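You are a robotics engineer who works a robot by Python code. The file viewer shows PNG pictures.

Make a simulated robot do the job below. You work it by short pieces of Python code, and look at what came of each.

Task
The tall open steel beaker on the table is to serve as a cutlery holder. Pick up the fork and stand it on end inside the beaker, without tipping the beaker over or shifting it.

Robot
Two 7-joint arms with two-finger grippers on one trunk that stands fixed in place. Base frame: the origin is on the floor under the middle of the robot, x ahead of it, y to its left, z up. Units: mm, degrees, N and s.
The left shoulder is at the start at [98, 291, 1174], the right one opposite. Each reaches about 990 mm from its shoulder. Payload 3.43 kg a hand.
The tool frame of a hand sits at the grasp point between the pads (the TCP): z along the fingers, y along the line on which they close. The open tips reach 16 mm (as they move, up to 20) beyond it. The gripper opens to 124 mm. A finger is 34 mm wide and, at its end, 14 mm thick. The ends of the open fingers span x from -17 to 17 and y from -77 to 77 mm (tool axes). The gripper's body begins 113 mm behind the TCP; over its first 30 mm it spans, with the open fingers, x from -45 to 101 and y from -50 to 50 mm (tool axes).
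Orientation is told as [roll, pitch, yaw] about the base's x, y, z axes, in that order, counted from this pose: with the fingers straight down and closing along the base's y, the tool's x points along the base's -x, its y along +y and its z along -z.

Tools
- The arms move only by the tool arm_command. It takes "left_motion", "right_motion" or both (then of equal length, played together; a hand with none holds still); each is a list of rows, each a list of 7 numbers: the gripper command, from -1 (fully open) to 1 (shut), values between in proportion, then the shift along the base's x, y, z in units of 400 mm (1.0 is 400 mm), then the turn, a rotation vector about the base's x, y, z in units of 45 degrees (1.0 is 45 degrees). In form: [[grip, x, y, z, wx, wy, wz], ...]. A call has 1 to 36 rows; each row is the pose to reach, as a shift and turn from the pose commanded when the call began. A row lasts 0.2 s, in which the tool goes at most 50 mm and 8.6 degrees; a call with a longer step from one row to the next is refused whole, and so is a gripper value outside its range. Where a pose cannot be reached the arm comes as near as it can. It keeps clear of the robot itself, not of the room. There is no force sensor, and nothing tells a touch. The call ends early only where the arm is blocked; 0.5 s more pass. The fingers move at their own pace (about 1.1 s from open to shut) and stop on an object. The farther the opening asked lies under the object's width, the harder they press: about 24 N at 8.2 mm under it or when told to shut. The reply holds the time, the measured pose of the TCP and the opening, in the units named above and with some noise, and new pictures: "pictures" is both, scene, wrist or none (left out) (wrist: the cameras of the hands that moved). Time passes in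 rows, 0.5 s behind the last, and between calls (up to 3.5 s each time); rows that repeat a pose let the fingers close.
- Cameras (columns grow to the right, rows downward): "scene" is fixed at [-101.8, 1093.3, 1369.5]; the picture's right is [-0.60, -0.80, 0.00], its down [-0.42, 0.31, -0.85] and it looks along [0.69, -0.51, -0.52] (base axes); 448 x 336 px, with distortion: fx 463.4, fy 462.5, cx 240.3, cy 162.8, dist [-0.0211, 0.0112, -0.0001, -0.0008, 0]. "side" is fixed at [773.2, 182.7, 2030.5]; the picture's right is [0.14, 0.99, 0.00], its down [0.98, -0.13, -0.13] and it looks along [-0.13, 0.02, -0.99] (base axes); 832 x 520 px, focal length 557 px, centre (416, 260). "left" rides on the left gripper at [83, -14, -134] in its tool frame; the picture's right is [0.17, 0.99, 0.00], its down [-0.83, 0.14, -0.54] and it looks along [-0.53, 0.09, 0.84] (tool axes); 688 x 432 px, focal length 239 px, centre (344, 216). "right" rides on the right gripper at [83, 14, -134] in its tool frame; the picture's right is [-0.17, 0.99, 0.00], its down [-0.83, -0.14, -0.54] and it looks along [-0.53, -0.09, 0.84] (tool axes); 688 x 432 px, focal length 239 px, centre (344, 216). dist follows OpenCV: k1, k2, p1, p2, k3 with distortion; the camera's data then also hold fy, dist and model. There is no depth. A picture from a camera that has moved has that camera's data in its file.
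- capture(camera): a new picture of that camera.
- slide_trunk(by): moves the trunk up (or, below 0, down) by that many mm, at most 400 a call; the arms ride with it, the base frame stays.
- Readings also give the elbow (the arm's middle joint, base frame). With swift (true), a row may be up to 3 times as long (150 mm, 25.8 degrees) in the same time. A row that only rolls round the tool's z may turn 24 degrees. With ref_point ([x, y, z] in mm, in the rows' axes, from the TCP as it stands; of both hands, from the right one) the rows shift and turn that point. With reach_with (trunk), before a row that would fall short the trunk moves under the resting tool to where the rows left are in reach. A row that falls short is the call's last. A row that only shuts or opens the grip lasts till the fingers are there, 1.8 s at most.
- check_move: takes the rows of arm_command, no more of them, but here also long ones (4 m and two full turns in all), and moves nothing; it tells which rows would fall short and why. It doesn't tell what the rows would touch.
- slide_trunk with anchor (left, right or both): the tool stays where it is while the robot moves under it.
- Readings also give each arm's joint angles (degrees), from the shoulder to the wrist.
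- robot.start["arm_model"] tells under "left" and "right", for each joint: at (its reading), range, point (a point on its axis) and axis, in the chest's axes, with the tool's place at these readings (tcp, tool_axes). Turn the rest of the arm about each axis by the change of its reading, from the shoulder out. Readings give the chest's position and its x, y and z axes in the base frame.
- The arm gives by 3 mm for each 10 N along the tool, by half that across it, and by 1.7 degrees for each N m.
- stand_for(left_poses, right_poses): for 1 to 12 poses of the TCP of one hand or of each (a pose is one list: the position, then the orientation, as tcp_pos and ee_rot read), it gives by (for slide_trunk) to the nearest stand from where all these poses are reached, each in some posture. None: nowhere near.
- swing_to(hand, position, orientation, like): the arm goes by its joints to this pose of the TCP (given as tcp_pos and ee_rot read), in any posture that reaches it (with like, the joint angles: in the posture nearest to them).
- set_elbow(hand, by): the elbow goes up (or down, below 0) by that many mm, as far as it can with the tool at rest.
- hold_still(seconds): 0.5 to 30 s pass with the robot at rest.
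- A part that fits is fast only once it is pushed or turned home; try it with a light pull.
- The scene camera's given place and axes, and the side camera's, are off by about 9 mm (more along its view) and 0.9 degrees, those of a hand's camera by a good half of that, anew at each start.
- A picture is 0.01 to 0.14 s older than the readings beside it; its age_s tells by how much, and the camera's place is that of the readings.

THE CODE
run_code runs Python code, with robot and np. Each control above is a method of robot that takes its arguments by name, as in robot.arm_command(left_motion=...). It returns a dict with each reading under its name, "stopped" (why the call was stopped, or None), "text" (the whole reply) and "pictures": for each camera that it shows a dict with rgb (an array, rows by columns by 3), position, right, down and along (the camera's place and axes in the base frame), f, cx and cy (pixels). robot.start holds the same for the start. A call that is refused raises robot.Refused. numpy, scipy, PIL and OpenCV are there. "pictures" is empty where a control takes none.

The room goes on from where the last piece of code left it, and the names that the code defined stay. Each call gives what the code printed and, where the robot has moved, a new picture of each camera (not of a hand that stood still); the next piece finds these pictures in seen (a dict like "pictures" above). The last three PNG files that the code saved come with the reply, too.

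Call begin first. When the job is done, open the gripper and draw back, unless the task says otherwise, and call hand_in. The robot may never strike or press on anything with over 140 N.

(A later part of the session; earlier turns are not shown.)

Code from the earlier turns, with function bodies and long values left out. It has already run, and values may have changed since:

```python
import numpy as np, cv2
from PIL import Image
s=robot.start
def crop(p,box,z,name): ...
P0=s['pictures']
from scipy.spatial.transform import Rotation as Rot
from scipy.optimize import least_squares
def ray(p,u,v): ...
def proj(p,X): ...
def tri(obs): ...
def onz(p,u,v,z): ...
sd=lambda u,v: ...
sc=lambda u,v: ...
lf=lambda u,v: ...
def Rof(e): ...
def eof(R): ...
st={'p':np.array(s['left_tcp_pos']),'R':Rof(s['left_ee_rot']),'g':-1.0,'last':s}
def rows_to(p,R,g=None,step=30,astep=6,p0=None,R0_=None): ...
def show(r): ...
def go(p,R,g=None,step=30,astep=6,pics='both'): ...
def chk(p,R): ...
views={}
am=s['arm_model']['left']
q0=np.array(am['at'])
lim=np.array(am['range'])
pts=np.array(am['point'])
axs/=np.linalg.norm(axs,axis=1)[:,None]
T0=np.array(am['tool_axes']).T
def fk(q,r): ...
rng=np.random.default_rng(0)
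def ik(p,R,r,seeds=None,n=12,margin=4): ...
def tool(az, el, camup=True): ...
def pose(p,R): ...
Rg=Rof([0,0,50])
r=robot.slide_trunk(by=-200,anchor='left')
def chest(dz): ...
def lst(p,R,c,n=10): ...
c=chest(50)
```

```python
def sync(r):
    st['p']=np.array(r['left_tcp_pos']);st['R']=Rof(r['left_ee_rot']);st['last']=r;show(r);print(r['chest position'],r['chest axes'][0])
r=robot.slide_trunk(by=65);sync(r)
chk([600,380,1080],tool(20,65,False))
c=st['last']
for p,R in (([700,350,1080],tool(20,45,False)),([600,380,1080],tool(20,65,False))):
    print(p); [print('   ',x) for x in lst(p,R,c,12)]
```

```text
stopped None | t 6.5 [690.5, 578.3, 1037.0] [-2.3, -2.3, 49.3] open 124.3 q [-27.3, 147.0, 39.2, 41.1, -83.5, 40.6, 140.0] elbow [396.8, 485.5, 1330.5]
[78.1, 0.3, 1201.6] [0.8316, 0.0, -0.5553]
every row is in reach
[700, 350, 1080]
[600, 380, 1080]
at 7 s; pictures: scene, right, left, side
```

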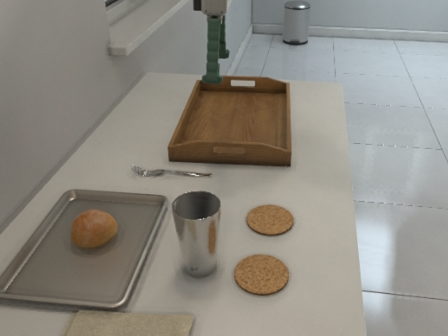

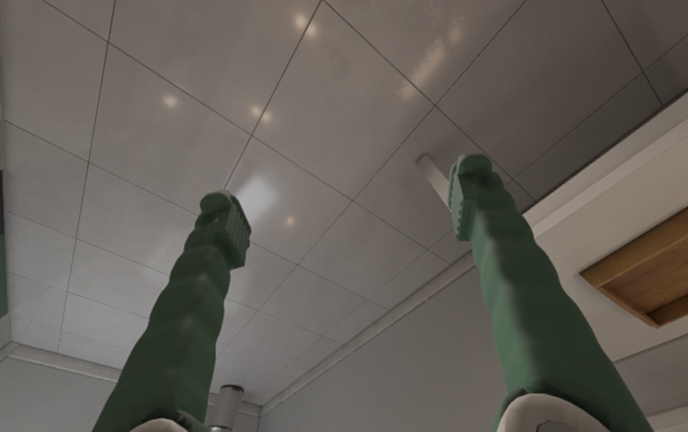

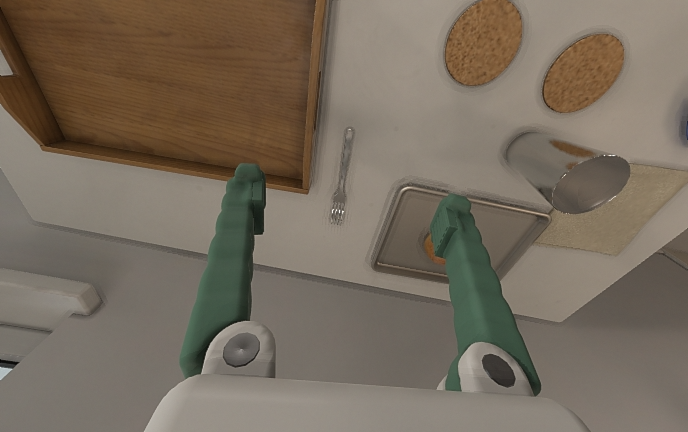

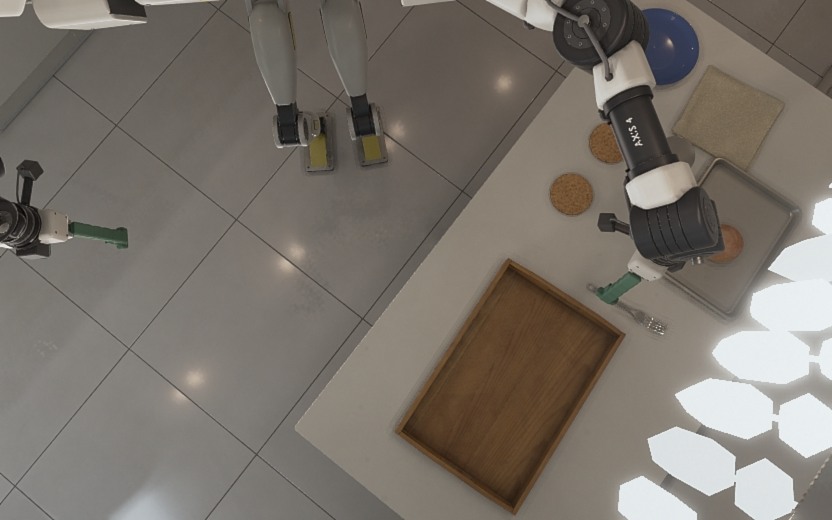

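```python
views['c']=(seen['left'],st['last'])
def rodr(a,t):
    K=np.array([[0,-a[2],a[1]],[a[2],0,-a[0]],[-a[1],a[0],0]]);return np.eye(3)+np.sin(t)*K+(1-np.cos(t))*K@K
def fkj(q,r):
    C=np.array(r['chest axes']).T;R=C.copy();t=np.array(r['chest position'],float);J=[];A=[]
    for i in range(7):
        J.append(R@pts[i]+t);A.append(R@axs[i])
        Ri=rodr(axs[i],np.radians(q[i]-q0[i]));t=t+R@(pts[i]-Ri@pts[i]);R=R@Ri
    p=R@am['tcp']+t;J=np.array(J);A=np.array(A)
    return p,R@T0,J,np.r_[np.cross(A,p-J).T,A.T*200]
def ik1(p,R,r,q,margin=2,it=150):
    q=np.array(q,float);lo=lim[:,0]+margin;hi=lim[:,1]-margin
    for k in range(it):
        pp,RR,_,Jc=fkj(q,r)
        e=np.r_[p-pp,Rot.from_matrix(R@RR.T).as_rotvec()*200]
        if np.linalg.norm(e)<.3: return q
        w=np.ones(7)
        for _ in range(3):
            Jw=Jc*w;dq=np.degrees(Jw.T@np.linalg.solve(Jw@Jw.T+100*np.eye(6),e))
            bad=((q<=lo)&(dq<0))|((q>=hi)&(dq>0))
            if not bad.any():break
            w[bad]=0
        dq*=min(1,15/np.abs(dq).max()) if np.abs(dq).max()>0 else 1
        q=np.clip(q+dq,lo,hi)
    return None
def lst(p,R,c,n=30):
    out=[]
    for _ in range(n):
        x=ik1(np.array(p,float),R,c,rng.uniform(lim[:,0],lim[:,1]),it=60)
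        if x is not None and not any(np.abs(x-y).max()<20 for y in out): out.append(x)
    return [(x.round().astype(int).tolist(),fk(x,c)[2][3].round().astype(int).tolist()) for x in out]
c=st['last'];qn=np.array(c['left_joint angles'])
for p,R in (([725,605,765],Rg),([725,605,830],Rg),([760,560,1000],tool(40,50,False)),([800,400,1050],tool(15,45,False))):
    print(p); [print('   ',x) for x in lst(p,R,c)]
qt=ik1(np.array([760,560,1000.]),tool(40,50,False),c,[85,21,17,68,-20,-100,41]);print(qt)
for t in np.linspace(0,1,11):
    p,R,J=fk(qn+(qt-qn)*t,c);print(round(t,1),p.round(),R[:,2].round(2),J[3].round(),J[5].round())
```

```text
[725, 605, 765]
    ([106, 21, 15, 6, 39, -76, -12], [443, 437, 1111])
    ([93, 26, 14, 27, -28, -90, 48], [405, 467, 1044])
    ([92, 21, 12, 31, 20, -92, 6], [415, 437, 1032])
[725, 605, 830]
    ([91, 23, 13, 42, 4, -103, 21], [409, 446, 1028])
    ([99, 28, 17, 27, -46, -97, 64], [412, 478, 1076])
[760, 560, 1000]
    ([-21, 140, 37, 84, -57, -11, 170], [361, 523, 1347])
    ([79, 22, 6, 89, -22, -101, 44], [369, 439, 962])
    ([108, -13, 47, 78, 82, -34, -95], [466, 229, 1106])
    ([84, 31, -22, 85, 54, -103, -8], [372, 477, 996])
    ([143, 49, -109, 81, -73, -25, 159], [359, 561, 1270])
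    ([143, -19, 111, 87, 41, -2, -123], [452, 198, 1302])
    ([130, 50, -86, 78, -82, -35, 153], [363, 567, 1220])
    ([91, 34, -36, 78, 82, -108, -27], [386, 489, 1032])
    ([83, 18, 16, 84, -58, -103, 69], [392, 418, 979])
    ([80, 28, -12, 88, 30, -101, 8], [363, 467, 976])
[800, 400, 1050]
    ([81, 13, -6, 96, 14, -100, 2], [394, 372, 961])
    ([137, 45, -93, 89, -72, -29, 144], [384, 538, 1258])
    ([86, 18, -21, 92, 54, -102, -25], [405, 400, 988])
    ([-38, 136, 78, 90, -68, -25, 146], [380, 536, 1280])
    ([163, -21, 140, 95, 29, -5, -150], [395, 174, 1403])
    ([-18, 145, 43, 93, -49, -13, 159], [368, 494, 1374])
    ([81, 8, 4, 96, -14, -100, 20], [397, 350, 958])
    ([93, 22, -34, 87, 82, -108, -42], [419, 422, 1026])
[  78.96109199   21.87327713    6.34642799   88.97685073  -23.13504508
 -100.82704777   44.63597322]
0.0 [ 690.  578. 1038.] [ 0.06  0.   -1.  ] [ 399.  484. 1330.] [ 676.  578. 1282.]
0.1 [ 656.  725. 1086.] [ 0.22  0.18 -0.96] [ 329.  553. 1351.] [ 603.  682. 1321.]
0.2 [ 604.  846. 1104.] [ 0.32  0.33 -0.89] [ 255.  609. 1341.] [ 524.  765. 1321.]
0.3 [ 551.  933. 1090.] [ 0.39  0.46 -0.8 ] [ 189.  649. 1302.] [ 456.  821. 1285.]
0.4 [ 515.  984. 1048.] [ 0.41  0.55 -0.72] [ 141.  672. 1239.] [ 413.  849. 1225.]
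0.5 [507. 996. 992.] [ 0.42  0.62 -0.67] [ 121.  675. 1162.] [ 405.  845. 1155.]
0.6 [531. 970. 938.] [ 0.41  0.65 -0.64] [ 130.  660. 1083.] [ 431.  811. 1094.]
0.7 [582. 908. 902.] [ 0.4   0.65 -0.64] [ 168.  627. 1015.] [ 483.  749. 1059.]
0.8 [649. 815. 897.] [ 0.41  0.61 -0.67] [228. 577. 968.] [ 548.  665. 1062.]
0.9 [715. 697. 930.] [ 0.44  0.53 -0.72] [299. 513. 950.] [ 606.  566. 1107.]
1.0 [ 760.  560. 1000.] [ 0.49  0.41 -0.77] [370. 438. 963.] [ 639.  459. 1188.]
at 7 s; pictures: none, as the robot has not moved
```

```python
Pw=np.array([780,230,1180.]);Rw=tool(5,35,False)
chk(Pw,Rw)
r=go(Pw,Rw,step=40,pics='scene')
c=r;qn=np.array(c['left_joint angles'])
[print('   ',x) for x in lst(Pw,Rw,c)]
qt=ik1(Pw,Rw,c,[85,10,0,100,0,-100,0]);print(qt)
if qt is not None:
  for t in np.linspace(0,1,11):
    p,R,J=fk(qn+(qt-qn)*t,c);print(round(t,1),p.round(),R[:,2].round(2),J[3].round(),J[5].round())
```

```text
left hand would fall short: row 9 (row 9: joint 2, 5 at its end (1 is at the shoulder); short by 23.0 mm and 4.0 degrees; another posture of the arm reaches the last pose; with reach_with the robot looks for a place from which the rows are in reach)
!! time_s: 9.7
left_tcp_pos: [773.3, 251.3, 1174.2]
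left_ee_rot: [-2.4, -52.1, 8.7]
left_opening: 124.3
left_joint angles: [-34.0, 146.9, 93.7, 95.9, -83.4, -28.0, 156.8]
left_elbow: [406.3, 474.9, 1320.4]
left hand out of reach, approached as far as the arm can: row 12 (row 12: joint 2, 5 at its end (1 is at the shoulder); short by 24.0 mm and 4.0 degrees)
right_tcp_pos: [527.1, -401.6, 1044.8]
right_ee_rot: [0.1, -0.2, -0.1]
right_opening: 124.1
right_joint angles: [4.8, 141.3, 28.6, 111.3, -60.6, 35.2, 146.8]
right_elbow: [269.1, -519.3, 1447.1]
left joints allow a turn about the tool's z of: [330.0, -10.0]
trunk travel left (down, up): [-342.0, 248.0]
chest position: [79.3, -0.4, 1199.5]
chest axes: [[0.8314, 0.0001, -0.5557], [0.0, 1.0, 0.0001], [0.5557, -0.0001, 0.8314]]
stopped None | t 9.7 [773.3, 251.3, 1174.2] [-2.4, -52.1, 8.7] open 124.3 q [-34.0, 146.9, 93.7, 95.9, -83.4, -28.0, 156.8] elbow [406.3, 474.9, 1320.4]
    ([93, 8, -22, 103, 17, -107, 8], [440, 330, 1017])
    ([148, 31, -90, 96, -81, -30, 157], [412, 461, 1330])
    ([104, 18, -46, 99, 63, -112, -16], [455, 384, 1081])
    ([91, -3, -4, 103, -24, -107, 30], [435, 269, 1005])
    ([94, -15, 14, 99, -62, -112, 50], [438, 201, 1032])
    ([97, 12, -32, 102, 38, -108, -3], [446, 357, 1039])
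[  91.43746206    4.41479385  -16.4817308   103.75359278    3.86597661
 -106.37418703   15.42302445]
0.0 [ 774.  251. 1173.] [ 0.79  0.08 -0.61] [ 410.  474. 1319.] [ 582.  232. 1323.]
0.1 [ 784.  427. 1280.] [ 0.88  0.29 -0.38] [ 332.  552. 1347.] [ 568.  357. 1372.]
0.2 [ 735.  600. 1351.] [ 0.85  0.49 -0.18] [ 246.  615. 1336.] [ 527.  479. 1395.]
0.3 [ 655.  748. 1362.] [ 0.74  0.67 -0.07] [ 170.  657. 1285.] [ 475.  583. 1380.]
0.4 [ 581.  851. 1310.] [ 0.6   0.8  -0.08] [ 123.  675. 1205.] [ 434.  656. 1329.]
0.5 [ 545.  894. 1213.] [ 0.49  0.85 -0.17] [ 114.  668. 1111.] [ 424.  686. 1255.]
0.6 [ 564.  869. 1108.] [ 0.46  0.83 -0.32] [ 147.  636. 1023.] [ 452.  666. 1187.]
0.7 [ 631.  777. 1034.] [ 0.5   0.73 -0.47] [212. 579. 960.] [ 508.  599. 1149.]
0.8 [ 717.  627. 1021.] [ 0.6   0.55 -0.58] [296. 502. 935.] [ 569.  492. 1162.]
0.9 [ 779.  436. 1076.] [ 0.72  0.32 -0.61] [378. 411. 953.] [ 602.  357. 1225.]
1.0 [ 780.  230. 1180.] [ 0.82  0.07 -0.57] [ 437.  311. 1009.] [ 580.  212. 1320.]
at 10 s; pictures: scene, left, side
```

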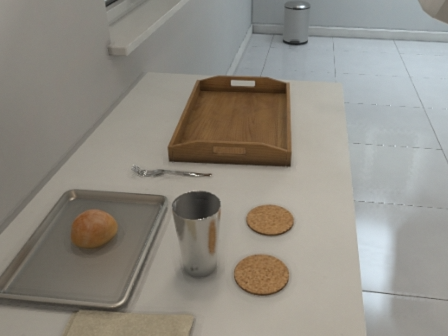

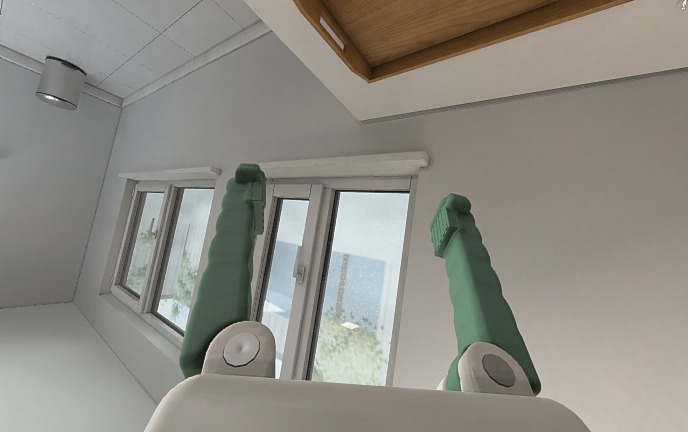

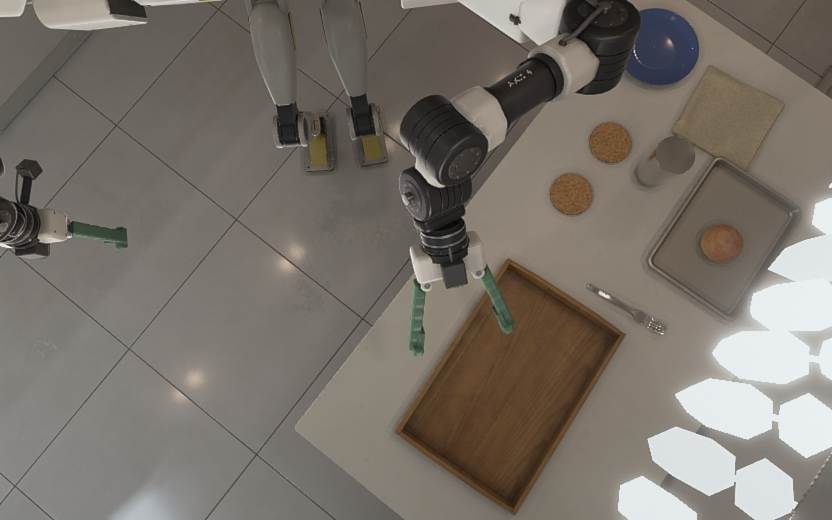

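```python
Pw=np.array([790,300,1100.]);Rw=tool(10,38,False)
qt=ik1(Pw,Rw,st['last'],[85,10,0,100,0,-100,0]);print(qt)
try:
    r=robot.swing_to(hand='left',position=Pw.tolist(),orientation=eof(Rw).tolist(),like=qt.tolist());sync(r);print(r['text'])
except robot.Refused as e: print('refused',e)
```

```text
[  82.91559113    9.29694637  -12.72470018  103.66705369    4.47198007
 -101.06335164   14.9307632 ]
stopped None | t 20.2 [790.8, 300.5, 1099.7] [0.2, -52.1, 10.0] open 124.3 q [143.9, 37.2, -96.7, 97.3, -74.1, -32.1, 155.8] elbow [403.3, 496.5, 1295.7]
[78.4, 0.2, 1198.5] [0.8309, 0.0, -0.5564]
time_s: 20.2
left_tcp_pos: [790.8, 300.5, 1099.7]
left_ee_rot: [0.2, -52.1, 10.0]
left_opening: 124.3
left_joint angles: [143.9, 37.2, -96.7, 97.3, -74.1, -32.1, 155.8]
left_elbow: [403.3, 496.5, 1295.7]
right_tcp_pos: [527.1, -401.3, 1045.1]
right_ee_rot: [0.0, -0.2, 0.0]
right_opening: 124.1
right_joint angles: [5.0, 141.3, 28.6, 111.2, -60.6, 35.3, 146.8]
right_elbow: [267.9, -520.2, 1445.8]
trunk travel left (down, up): [-342.0, 248.0]
chest position: [78.4, 0.2, 1198.5]
chest axes: [[0.8309, 0.0, -0.5564], [0.0, 1.0, -0.0001], [0.5564, 0.0001, 0.8309]]
at 20 s; pictures: scene, left, side
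```

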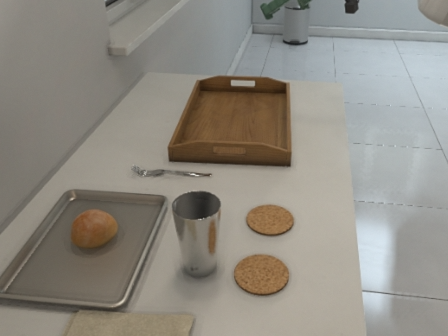

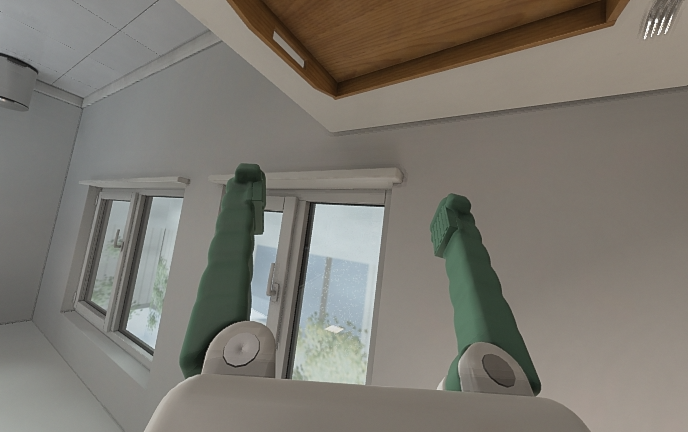

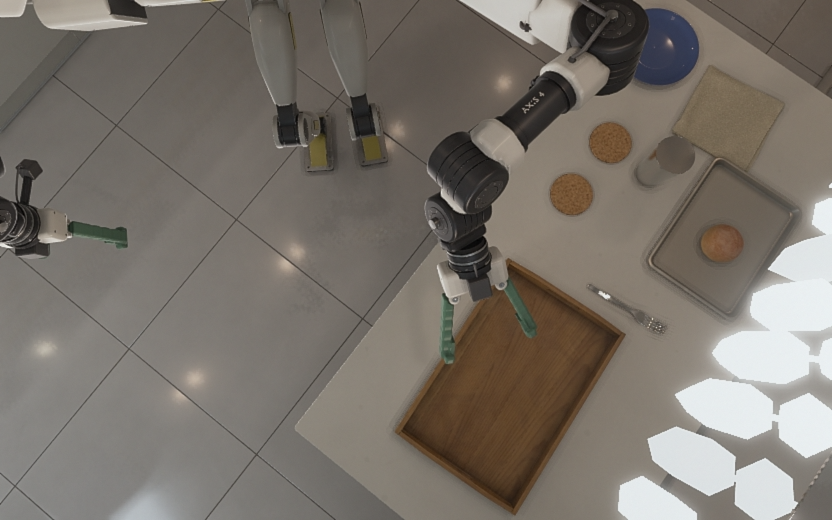

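```python
c=st['last'];qn=np.array(c['left_joint angles'])
Pw=np.array([790,400,1050.]);Rw=tool(20,45,False)
qt=ik1(Pw,Rw,c,[85,15,0,90,0,-100,20]);print(qt)
for t in np.linspace(0,1,11):
    p,R,J=fk(qn+(qt-qn)*t,c);print(round(t,1),p.round(),R[:,2].round(2),J[3].round(),J[5].round())
```

```text
[  81.1747867    13.36269526   -5.09536364   97.73282546   -1.54749705
 -101.81748544   20.07380999]
0.0 [ 789.  300. 1098.] [ 0.78  0.14 -0.61] [ 402.  498. 1296.] [ 599.  266. 1249.]
0.1 [ 812.  224. 1127.] [ 0.86 -0.   -0.51] [ 419.  485. 1269.] [ 600.  225. 1251.]
0.2 [ 824.  166. 1163.] [ 0.92 -0.11 -0.38] [ 433.  471. 1239.] [ 599.  192. 1257.]
0.3 [ 830.  133. 1203.] [ 0.95 -0.15 -0.26] [ 443.  458. 1207.] [ 596.  170. 1266.]
0.4 [ 835.  126. 1237.] [ 0.98 -0.13 -0.16] [ 449.  445. 1173.] [ 596.  159. 1277.]
0.5 [ 840.  145. 1260.] [ 0.99 -0.06 -0.11] [ 451.  433. 1137.] [ 597.  161. 1287.]
0.6 [ 845.  186. 1263.] [ 0.99  0.04 -0.13] [ 448.  421. 1101.] [ 602.  176. 1294.]
0.7 [ 847.  240. 1242.] [ 0.97  0.15 -0.21] [ 441.  410. 1064.] [ 610.  203. 1293.]
0.8 [ 841.  299. 1197.] [ 0.91  0.23 -0.35] [ 430.  399. 1028.] [ 619.  241. 1282.]
0.9 [ 823.  354. 1130.] [ 0.81  0.27 -0.53] [413. 388. 992.] [ 626.  288. 1259.]
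1.0 [ 790.  400. 1050.] [ 0.66  0.24 -0.71] [393. 377. 957.] [ 627.  341. 1223.]
at 20 s; pictures: none, as the robot has not moved
```

```python
def swing(q):
    p,R,J=fk(q,st['last'])
    r=robot.swing_to(hand='left',position=p.tolist(),orientation=eof(R).tolist(),like=[float(x) for x in q]);sync(r);return r
r=swing(qn+(qt-qn)*.55)
if np.abs(np.array(r['left_joint angles'])-(qn+(qt-qn)*.55)).max()<25:
    r=swing(qt)
```

```text
stopped None | t 21.7 [843.7, 162.8, 1263.8] [14.1, -83.1, -14.9] open 124.3 q [143.0, 29.5, -91.9, 96.0, -47.7, -55.3, 132.5] elbow [427.8, 453.2, 1306.5]
[77.8, -0.1, 1201.2] [0.8319, -0.0001, -0.555]
at 22 s; pictures: scene, left, side
```

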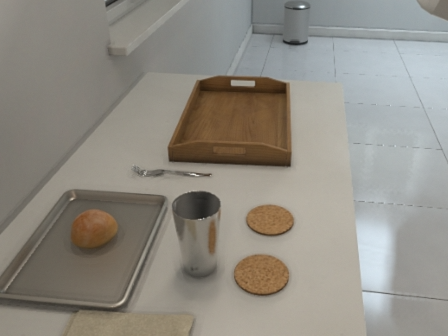

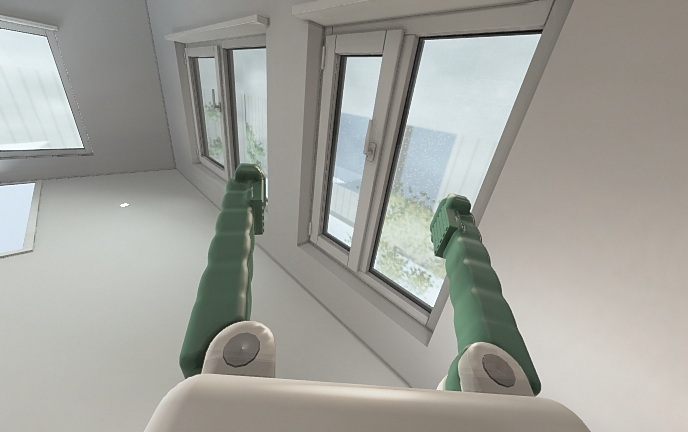

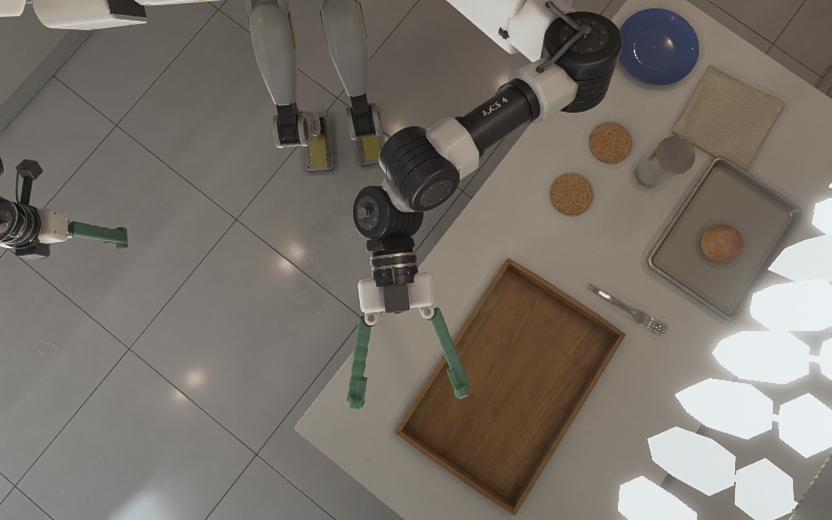

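```python
r=robot.set_elbow(hand='left',by=-280);sync(r);print(r['text'])
```

```text
stopped None | t 24.7 [843.4, 162.5, 1264.0] [14.0, -83.2, -15.1] open 124.3 q [94.8, 11.3, -32.3, 99.0, 7.1, -73.6, 25.3] elbow [440.6, 348.6, 1028.7]
[77.7, -0.6, 1201.5] [0.8321, 0.0002, -0.5547]
time_s: 24.7
left_tcp_pos: [843.4, 162.5, 1264.0]
left_ee_rot: [14.0, -83.2, -15.1]
left_opening: 124.3
left_joint angles: [94.8, 11.3, -32.3, 99.0, 7.1, -73.6, 25.3]
left_elbow: [440.6, 348.6, 1028.7]
right_tcp_pos: [527.5, -402.0, 1045.6]
right_ee_rot: [0.1, -0.2, 0.0]
right_opening: 124.1
right_joint angles: [4.6, 141.4, 28.6, 111.2, -60.4, 35.1, 146.9]
right_elbow: [270.5, -517.5, 1448.0]
trunk travel left (down, up): [-342.0, 248.0]
chest position: [77.7, -0.6, 1201.5]
chest axes: [[0.8321, 0.0002, -0.5547], [-0.0001, 1.0, 0.0003], [0.5547, -0.0002, 0.8321]]
at 25 s; pictures: scene, side
```

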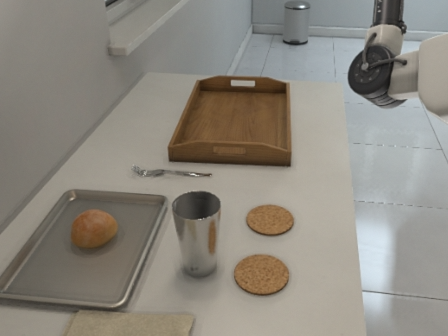

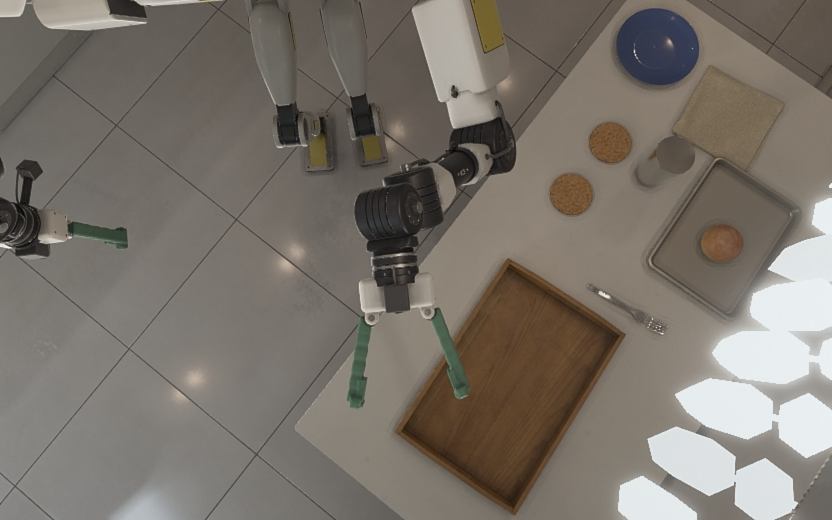

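```python
def chkpath(ws):
    rows=[]
    for p,R in ws:
        rows.append([st['g'],*((np.array(p)-st['p'])/400),*(Rot.from_matrix(R@st['R'].T).as_rotvec(degrees=True)/45)])
    t=robot.check_move(left_motion=[[float(x) for x in w] for w in rows])['text'];print(t);return t
W=[([790,540,980],tool(40,50,False)),([735,615,890],tool(50,75,False)),([725,605,835],Rg),([725,605,765],Rg)]
t=chkpath(W)
if 'every row' in t:
    r=go(*W[0],step=35);views['d']=(r['pictures']['left'],r)
    r=go(*W[1],step=25);views['e']=(r['pictures']['left'],r)
    for k,n in (('d','a.png'),('e','b.png')): Image.fromarray(views[k][0]['rgb']).resize((1376,864),Image.BICUBIC).save(n)
```

```text
every row is in reach
stopped None | t 28.0 [790.7, 540.9, 979.4] [-0.1, -39.9, 40.3] open 124.3 q [80.6, 24.4, -9.5, 83.3, 12.7, -96.3, 23.8] elbow [372.9, 444.2, 972.5]
stopped None | t 29.6 [735.7, 616.4, 890.8] [0.0, -15.2, 49.7] open 124.3 q [84.3, 23.7, 5.8, 63.6, 11.7, -104.3, 17.7] elbow [386.6, 447.6, 990.2]
at 30 s; pictures: scene, left, side, a.png, b.png
```

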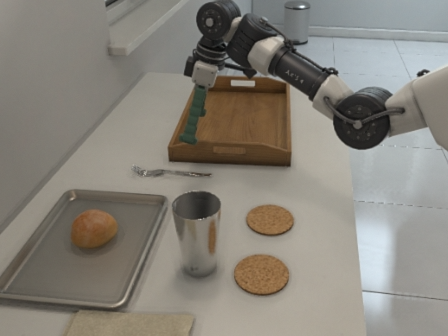

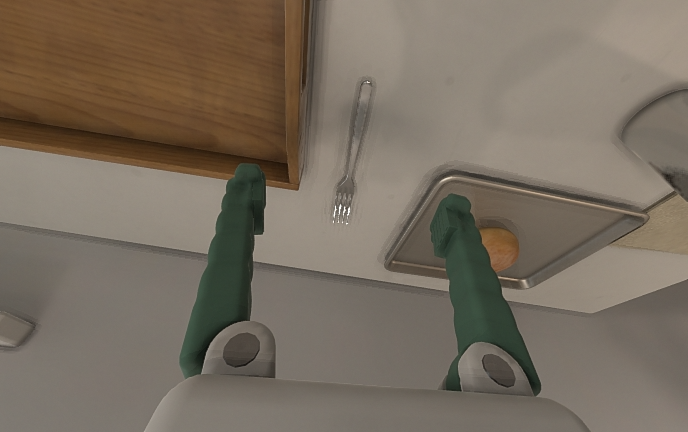

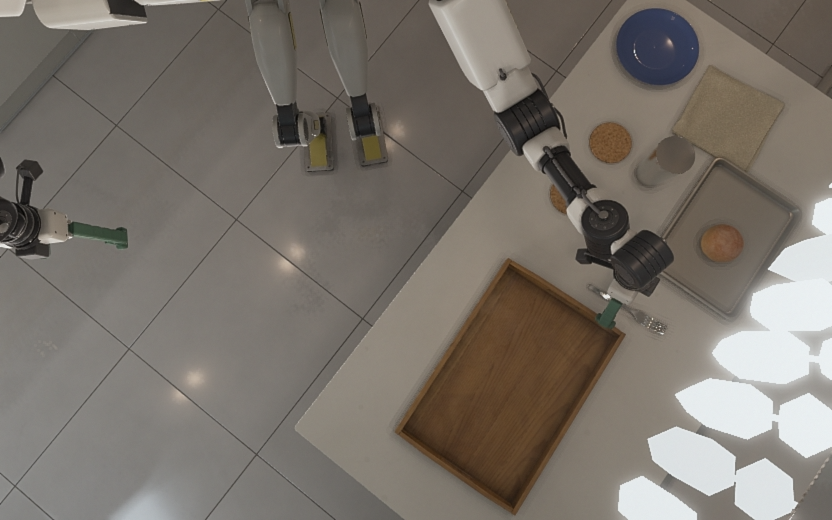

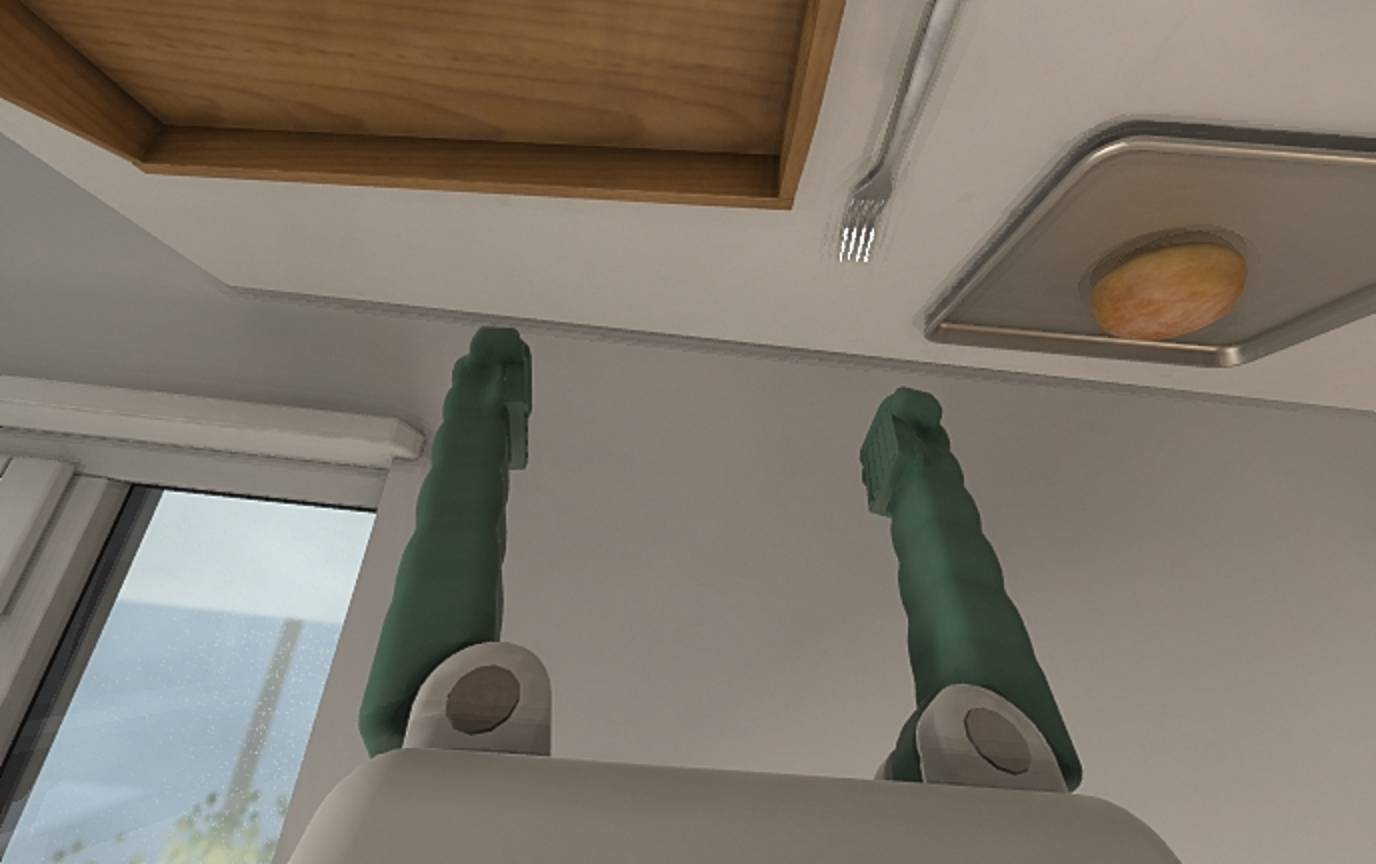

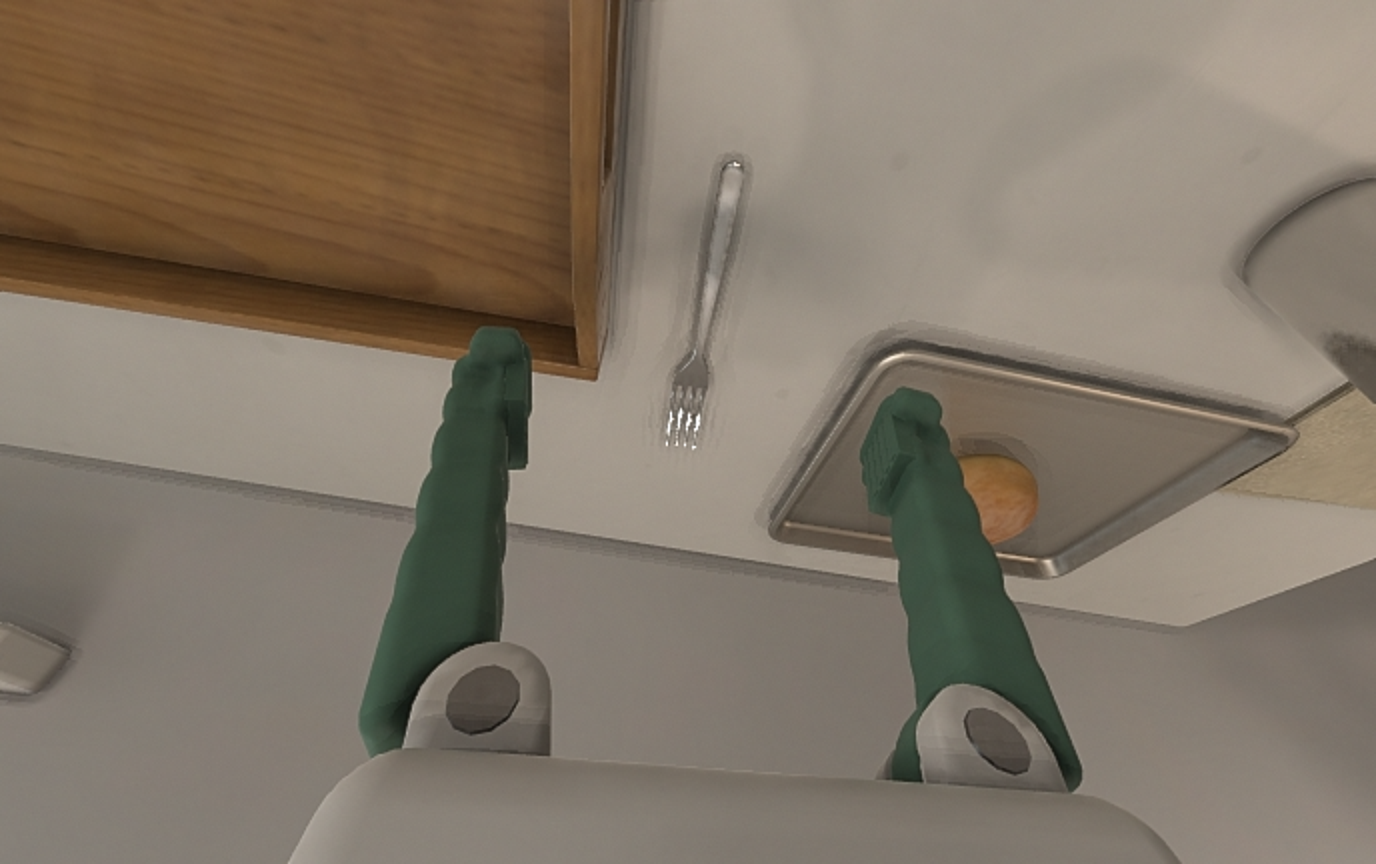

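```python
def grip(g,pics='both',n=2):
    r=robot.arm_command(left_motion=[[float(g),0,0,0,0,0,0]]*n,pictures=pics);st['g']=float(g);st['last']=r;show(r);return r
def big(k,n): Image.fromarray(views[k][0]['rgb']).resize((1376,864),Image.BICUBIC).save(n)
r=grip(1.0);views['shut']=(r['pictures']['left'],r)
r=go([725,605,835],Rg,g=0.35,step=15);views['f']=(r['pictures']['left'],r)
big('shut','a.png');big('f','b.png');big('c','c.png')
```

```text
stopped None | t 31.1 [735.5, 616.5, 890.6] [0.2, -15.1, 50.0] open 0.0 q [84.3, 23.8, 5.7, 63.6, 11.8, -104.3, 17.9] elbow [386.6, 447.6, 990.2]
stopped None | t 32.4 [724.9, 605.6, 835.5] [0.1, -0.2, 49.9] open 39.7 q [91.9, 22.8, 10.9, 42.1, 9.5, -103.0, 15.6] elbow [413.5, 445.8, 1032.4]
at 32 s; pictures: scene, left, side, a.png, b.png, c.png
```

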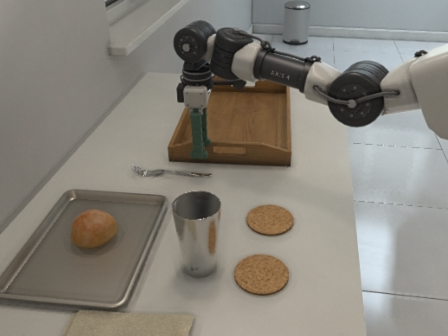

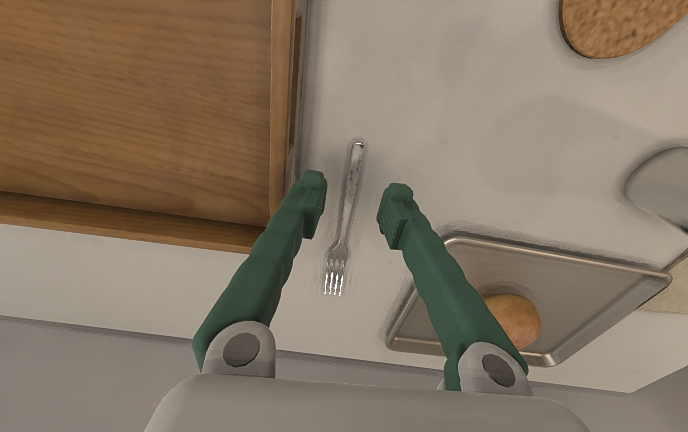

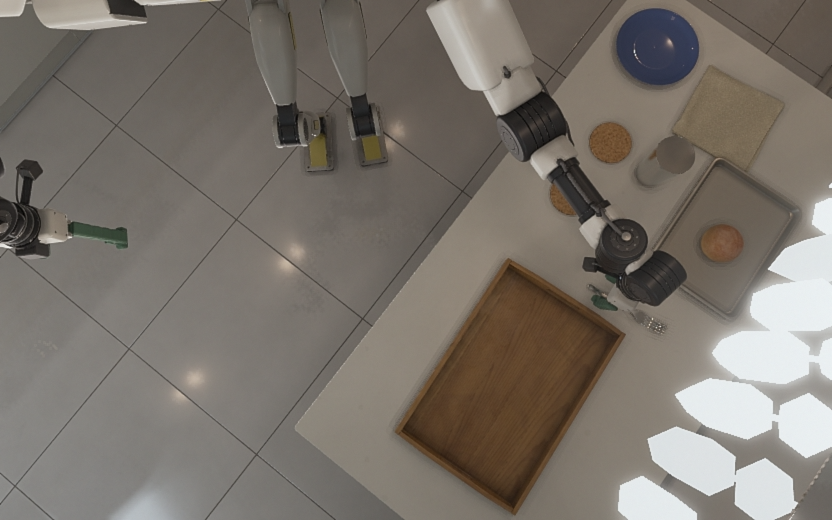

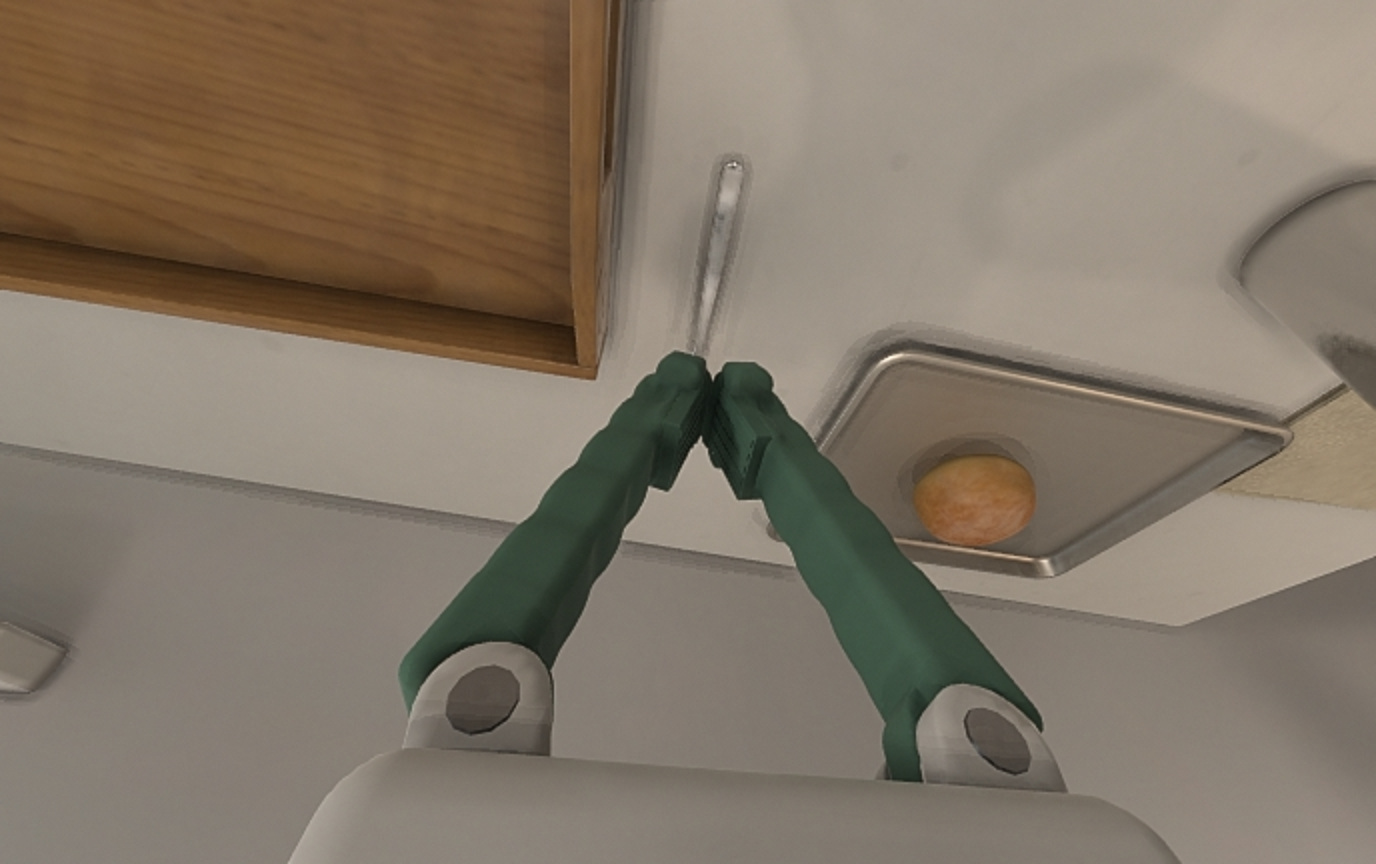

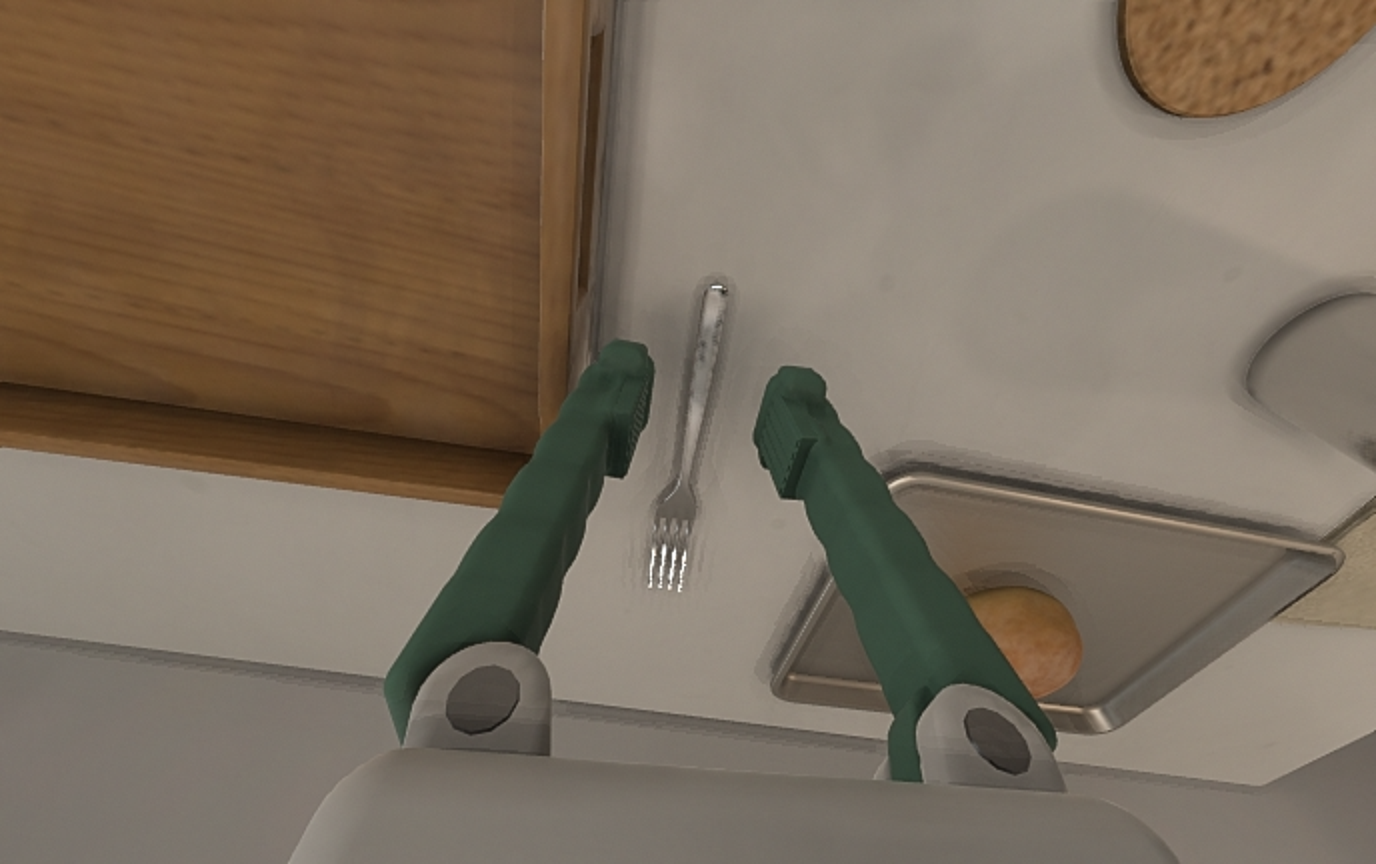

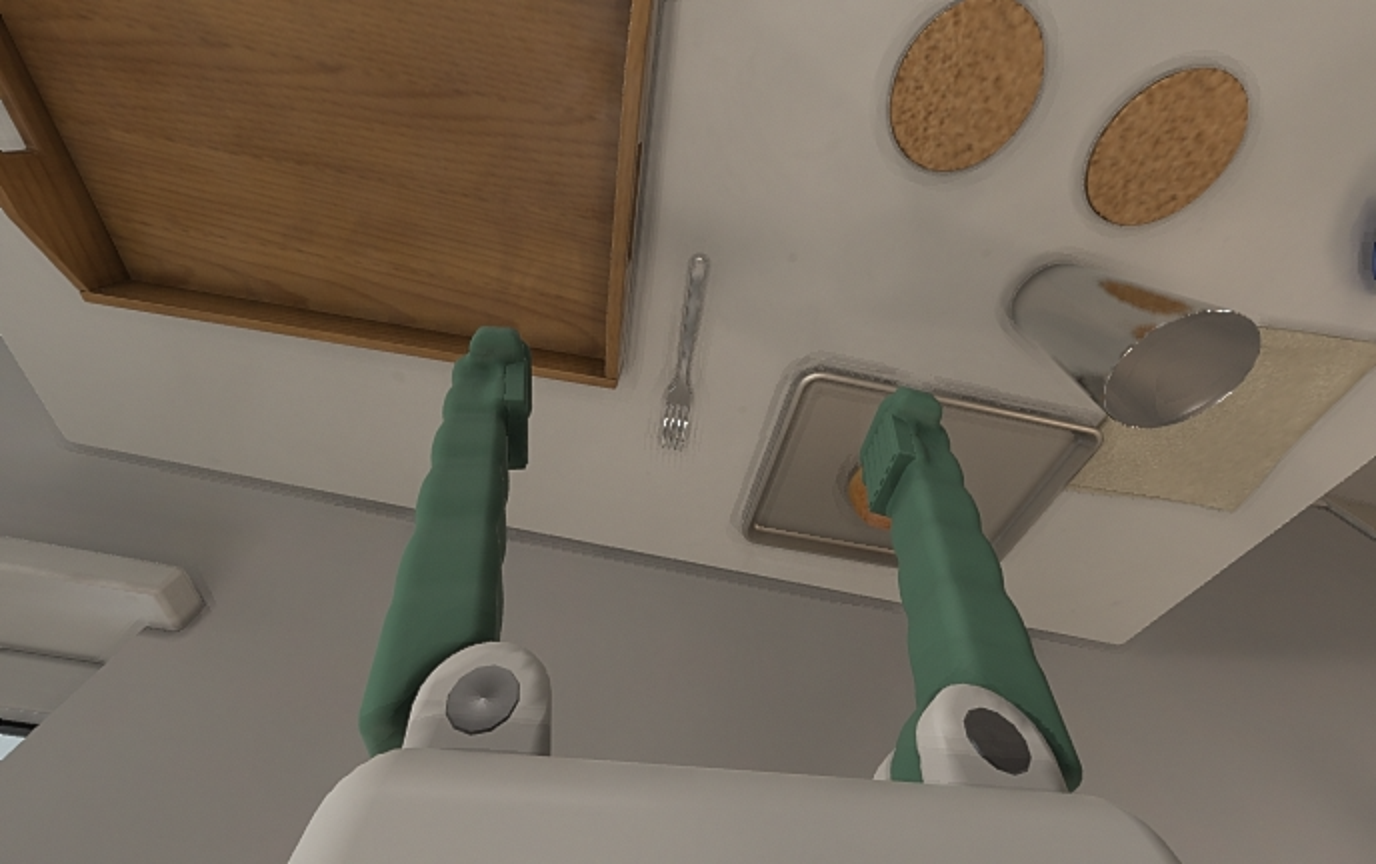

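```python
views['0']=(P0['left'],s)
h=lambda u,v:(u/2-.25,v/2-.25)
c4=lambda u,v:(330+u/4-.375,80+v/4-.375)
OBS={'0':{k:c4(*v) for k,v in dict(he=(117,572),ti=(303,772),tc=(161,777),s1=(211,483),s2=(346,658),s3=(441,257)).items()}}
for k,d in {'a':dict(he=(683,291),ti=(661,491),tc=(601,432),s1=(780,291),s2=(733,442),T=(1127,663),tf=(18,361)),
 'b':dict(he=(691,295),ti=(663,517),tc=(595,452),s1=(803,293),s2=(744,467),T=(1166,702)),
 'c':dict(he=(699,254),ti=(673,448),tc=(616,387),s1=(793,257),s2=(742,408),T=(1124,644),tf=(84,301)),
 'd':dict(ti=(854,262),tc=(792,209),s2=(965,197),tf=(145,173)),
 'e':dict(he=(735,159),ti=(681,448),tc=(597,380),s1=(899,160),s2=(782,394),s3=(1251,155),T=(1183,626)),
 'f':dict(he=(717,284),ti=(665,590),s1=(886,282),s2=(778,523),s3=(1233,273),T=(1264,786))}.items():
    OBS[k]={n:h(*v) for n,v in d.items()}
def corr(p,x):
    # x: shift (mm) and turn (deg) in the camera's own axes
    A=np.c_[p['right'],p['down'],p['along']];B=A@Rot.from_rotvec(x[3:6],degrees=True).as_matrix()
    q=dict(p);q['position']=p['position']+A@x[:3];q['right'],q['down'],q['along']=B.T
    q['cx']=p['cx']-.5;q['cy']=p['cy']-.5
    return q
names=sorted({n for d in OBS.values() for n in d})
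X0=np.array([tri([(views[k][0],*d[n]) for k,d in OBS.items() if n in d])[0] for n in names])
def res(z):
    X=dict(zip(names,z[7:].reshape(-1,3)));o=[z[:3]/3,z[3:6]/.35]
    for k,d in OBS.items():
        q=corr(views[k][0],z[:6])
        for n,uv in d.items(): o.append((proj(q,X[n])[0]-uv)/.6)
    o.append([(X[n][2]-z[6])/.3 for n in ('s1','s2','s3','T')])
    return np.concatenate(o)
o=least_squares(res,np.r_[np.zeros(6),750,X0.ravel()],loss='soft_l1')
cov=np.linalg.inv(o.jac.T@o.jac)
print(o.x[:7].round(2),np.sqrt(np.diag(cov))[:7].round(2),np.sqrt(np.mean(o.fun**2)))
LM=dict(zip(names,o.x[7:].reshape(-1,3)));xc=o.x[:6]
for n in names: print(n,LM[n].round(1))
d=LM['ti']-LM['he'];print(np.linalg.norm(d),np.degrees(np.arctan2(d[1],d[0])))
p,r=views['shut'];Rm=Rof(r['left_ee_rot']);pm=np.array(r['left_tcp_pos'])
for q in (p,corr(p,xc)): print((proj(q,[pm+Rm@v for v in ([17,0,18],[0,0,18],[-17,0,18])])*2+.5).round(1))
crop(p,(310,160,400,260),10,'a.png')
```

```text
[-8.1500e+00  1.1500e+00 -6.1700e+00 -3.8000e-01  8.0000e-02 -1.4000e-01
  7.4885e+02] [1.85 1.42 0.93 0.16 0.12 0.12 2.02] 1.1093816568520136
T [ 454.9 1372.3  748.9]
he [709.4 589.6 748.6]
s1 [641.  629.6 748.9]
s2 [748.9 745.  748.9]
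s3 [500.6 707.4 748.8]
tc [826.9 642.2 794.7]
tf [1162.7  349.2  804.9]
ti [828.7 738.2 774.3]
192.2587881716186 51.258130199275485
[[697.6 363.7]
 [689.4 406.1]
 [682.  444.2]]
[[718.6 358.8]
 [709.4 399.8]
 [701.1 436.8]]
at 32 s; pictures: a.png
```

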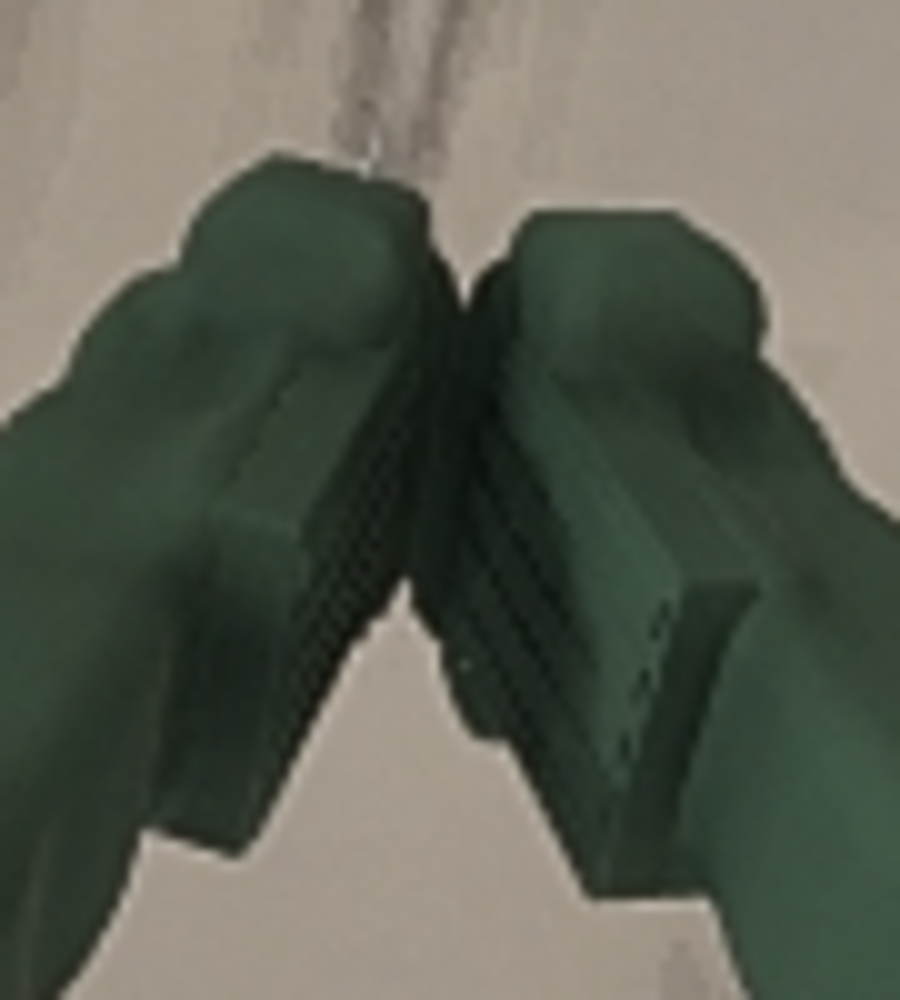

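```python
RIM={'c':[h(*v) for v in [(1210,310),(1256,332),(1259,352),(1220,400),(1140,427),(1105,400),(1110,375),(1150,332)]],
'a':[h(*v) for v in [(1235,344),(1269,370),(1240,425),(1150,462),(1113,430),(1135,388),(1180,358)]],
'0':[c4(*v) for v in [(860,174),(938,230),(905,335),(770,409),(682,335),(712,255),(790,192)]]}
th=np.linspace(0,2*np.pi,720)
circ=lambda z:np.c_[z[0]+z[3]*np.cos(th),z[1]+z[3]*np.sin(th),z[2]+0*th]
def rres(z):
    o=[]
    for k,P in RIM.items():
        q=corr(views[k][0],xc)
        for u,v in P:
            a,d=ray(q,u,v);X=a+d*(z[2]-a[2])/d[2];o.append(np.hypot(*(X[:2]-z[:2]))-z[3])
    return np.array(o)
o=least_squares(rres,[466,775,890,39]);BK=o.x;print(BK.round(1),o.fun.round(1))
def overlay(p,curves,box,z,name,cor=None):
    q=corr(p,xc if cor is None else cor)
    im=np.array(Image.fromarray(p['rgb']).crop(box).resize(((box[2]-box[0])*z,(box[3]-box[1])*z),Image.BICUBIC))
    for C,col in curves:
        for u,v in proj(q,C):
            cv2.circle(im,(int(round((u-box[0]+.5)*z-.5)),int(round((v-box[1]+.5)*z-.5))),1,col,-1)
    Image.fromarray(im).save(name)
cv=[(circ(BK)[::12],(255,0,0)),(circ([BK[0],BK[1],750,32])[::12],(0,255,0))]
overlay(views['0'][0],cv,(440,90,590,200),7,'a.png')
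overlay(views['c'][0],cv,(490,115,640,225),7,'b.png')
overlay(views['b'][0],cv,(518,135,688,265),6,'c.png')
```

```text
[462.5 777.2 887.7  41.5] [ 1.6 -1.4 -0.7 -2.2 -1.2  0.2  1.1  2.4  1.   1.1  0.7 -0.9 -1.4 -0.6
 -1.   0.   1.   2.6  1.  -1.6 -1.  -0.6]
at 32 s; pictures: a.png, b.png, c.png
```

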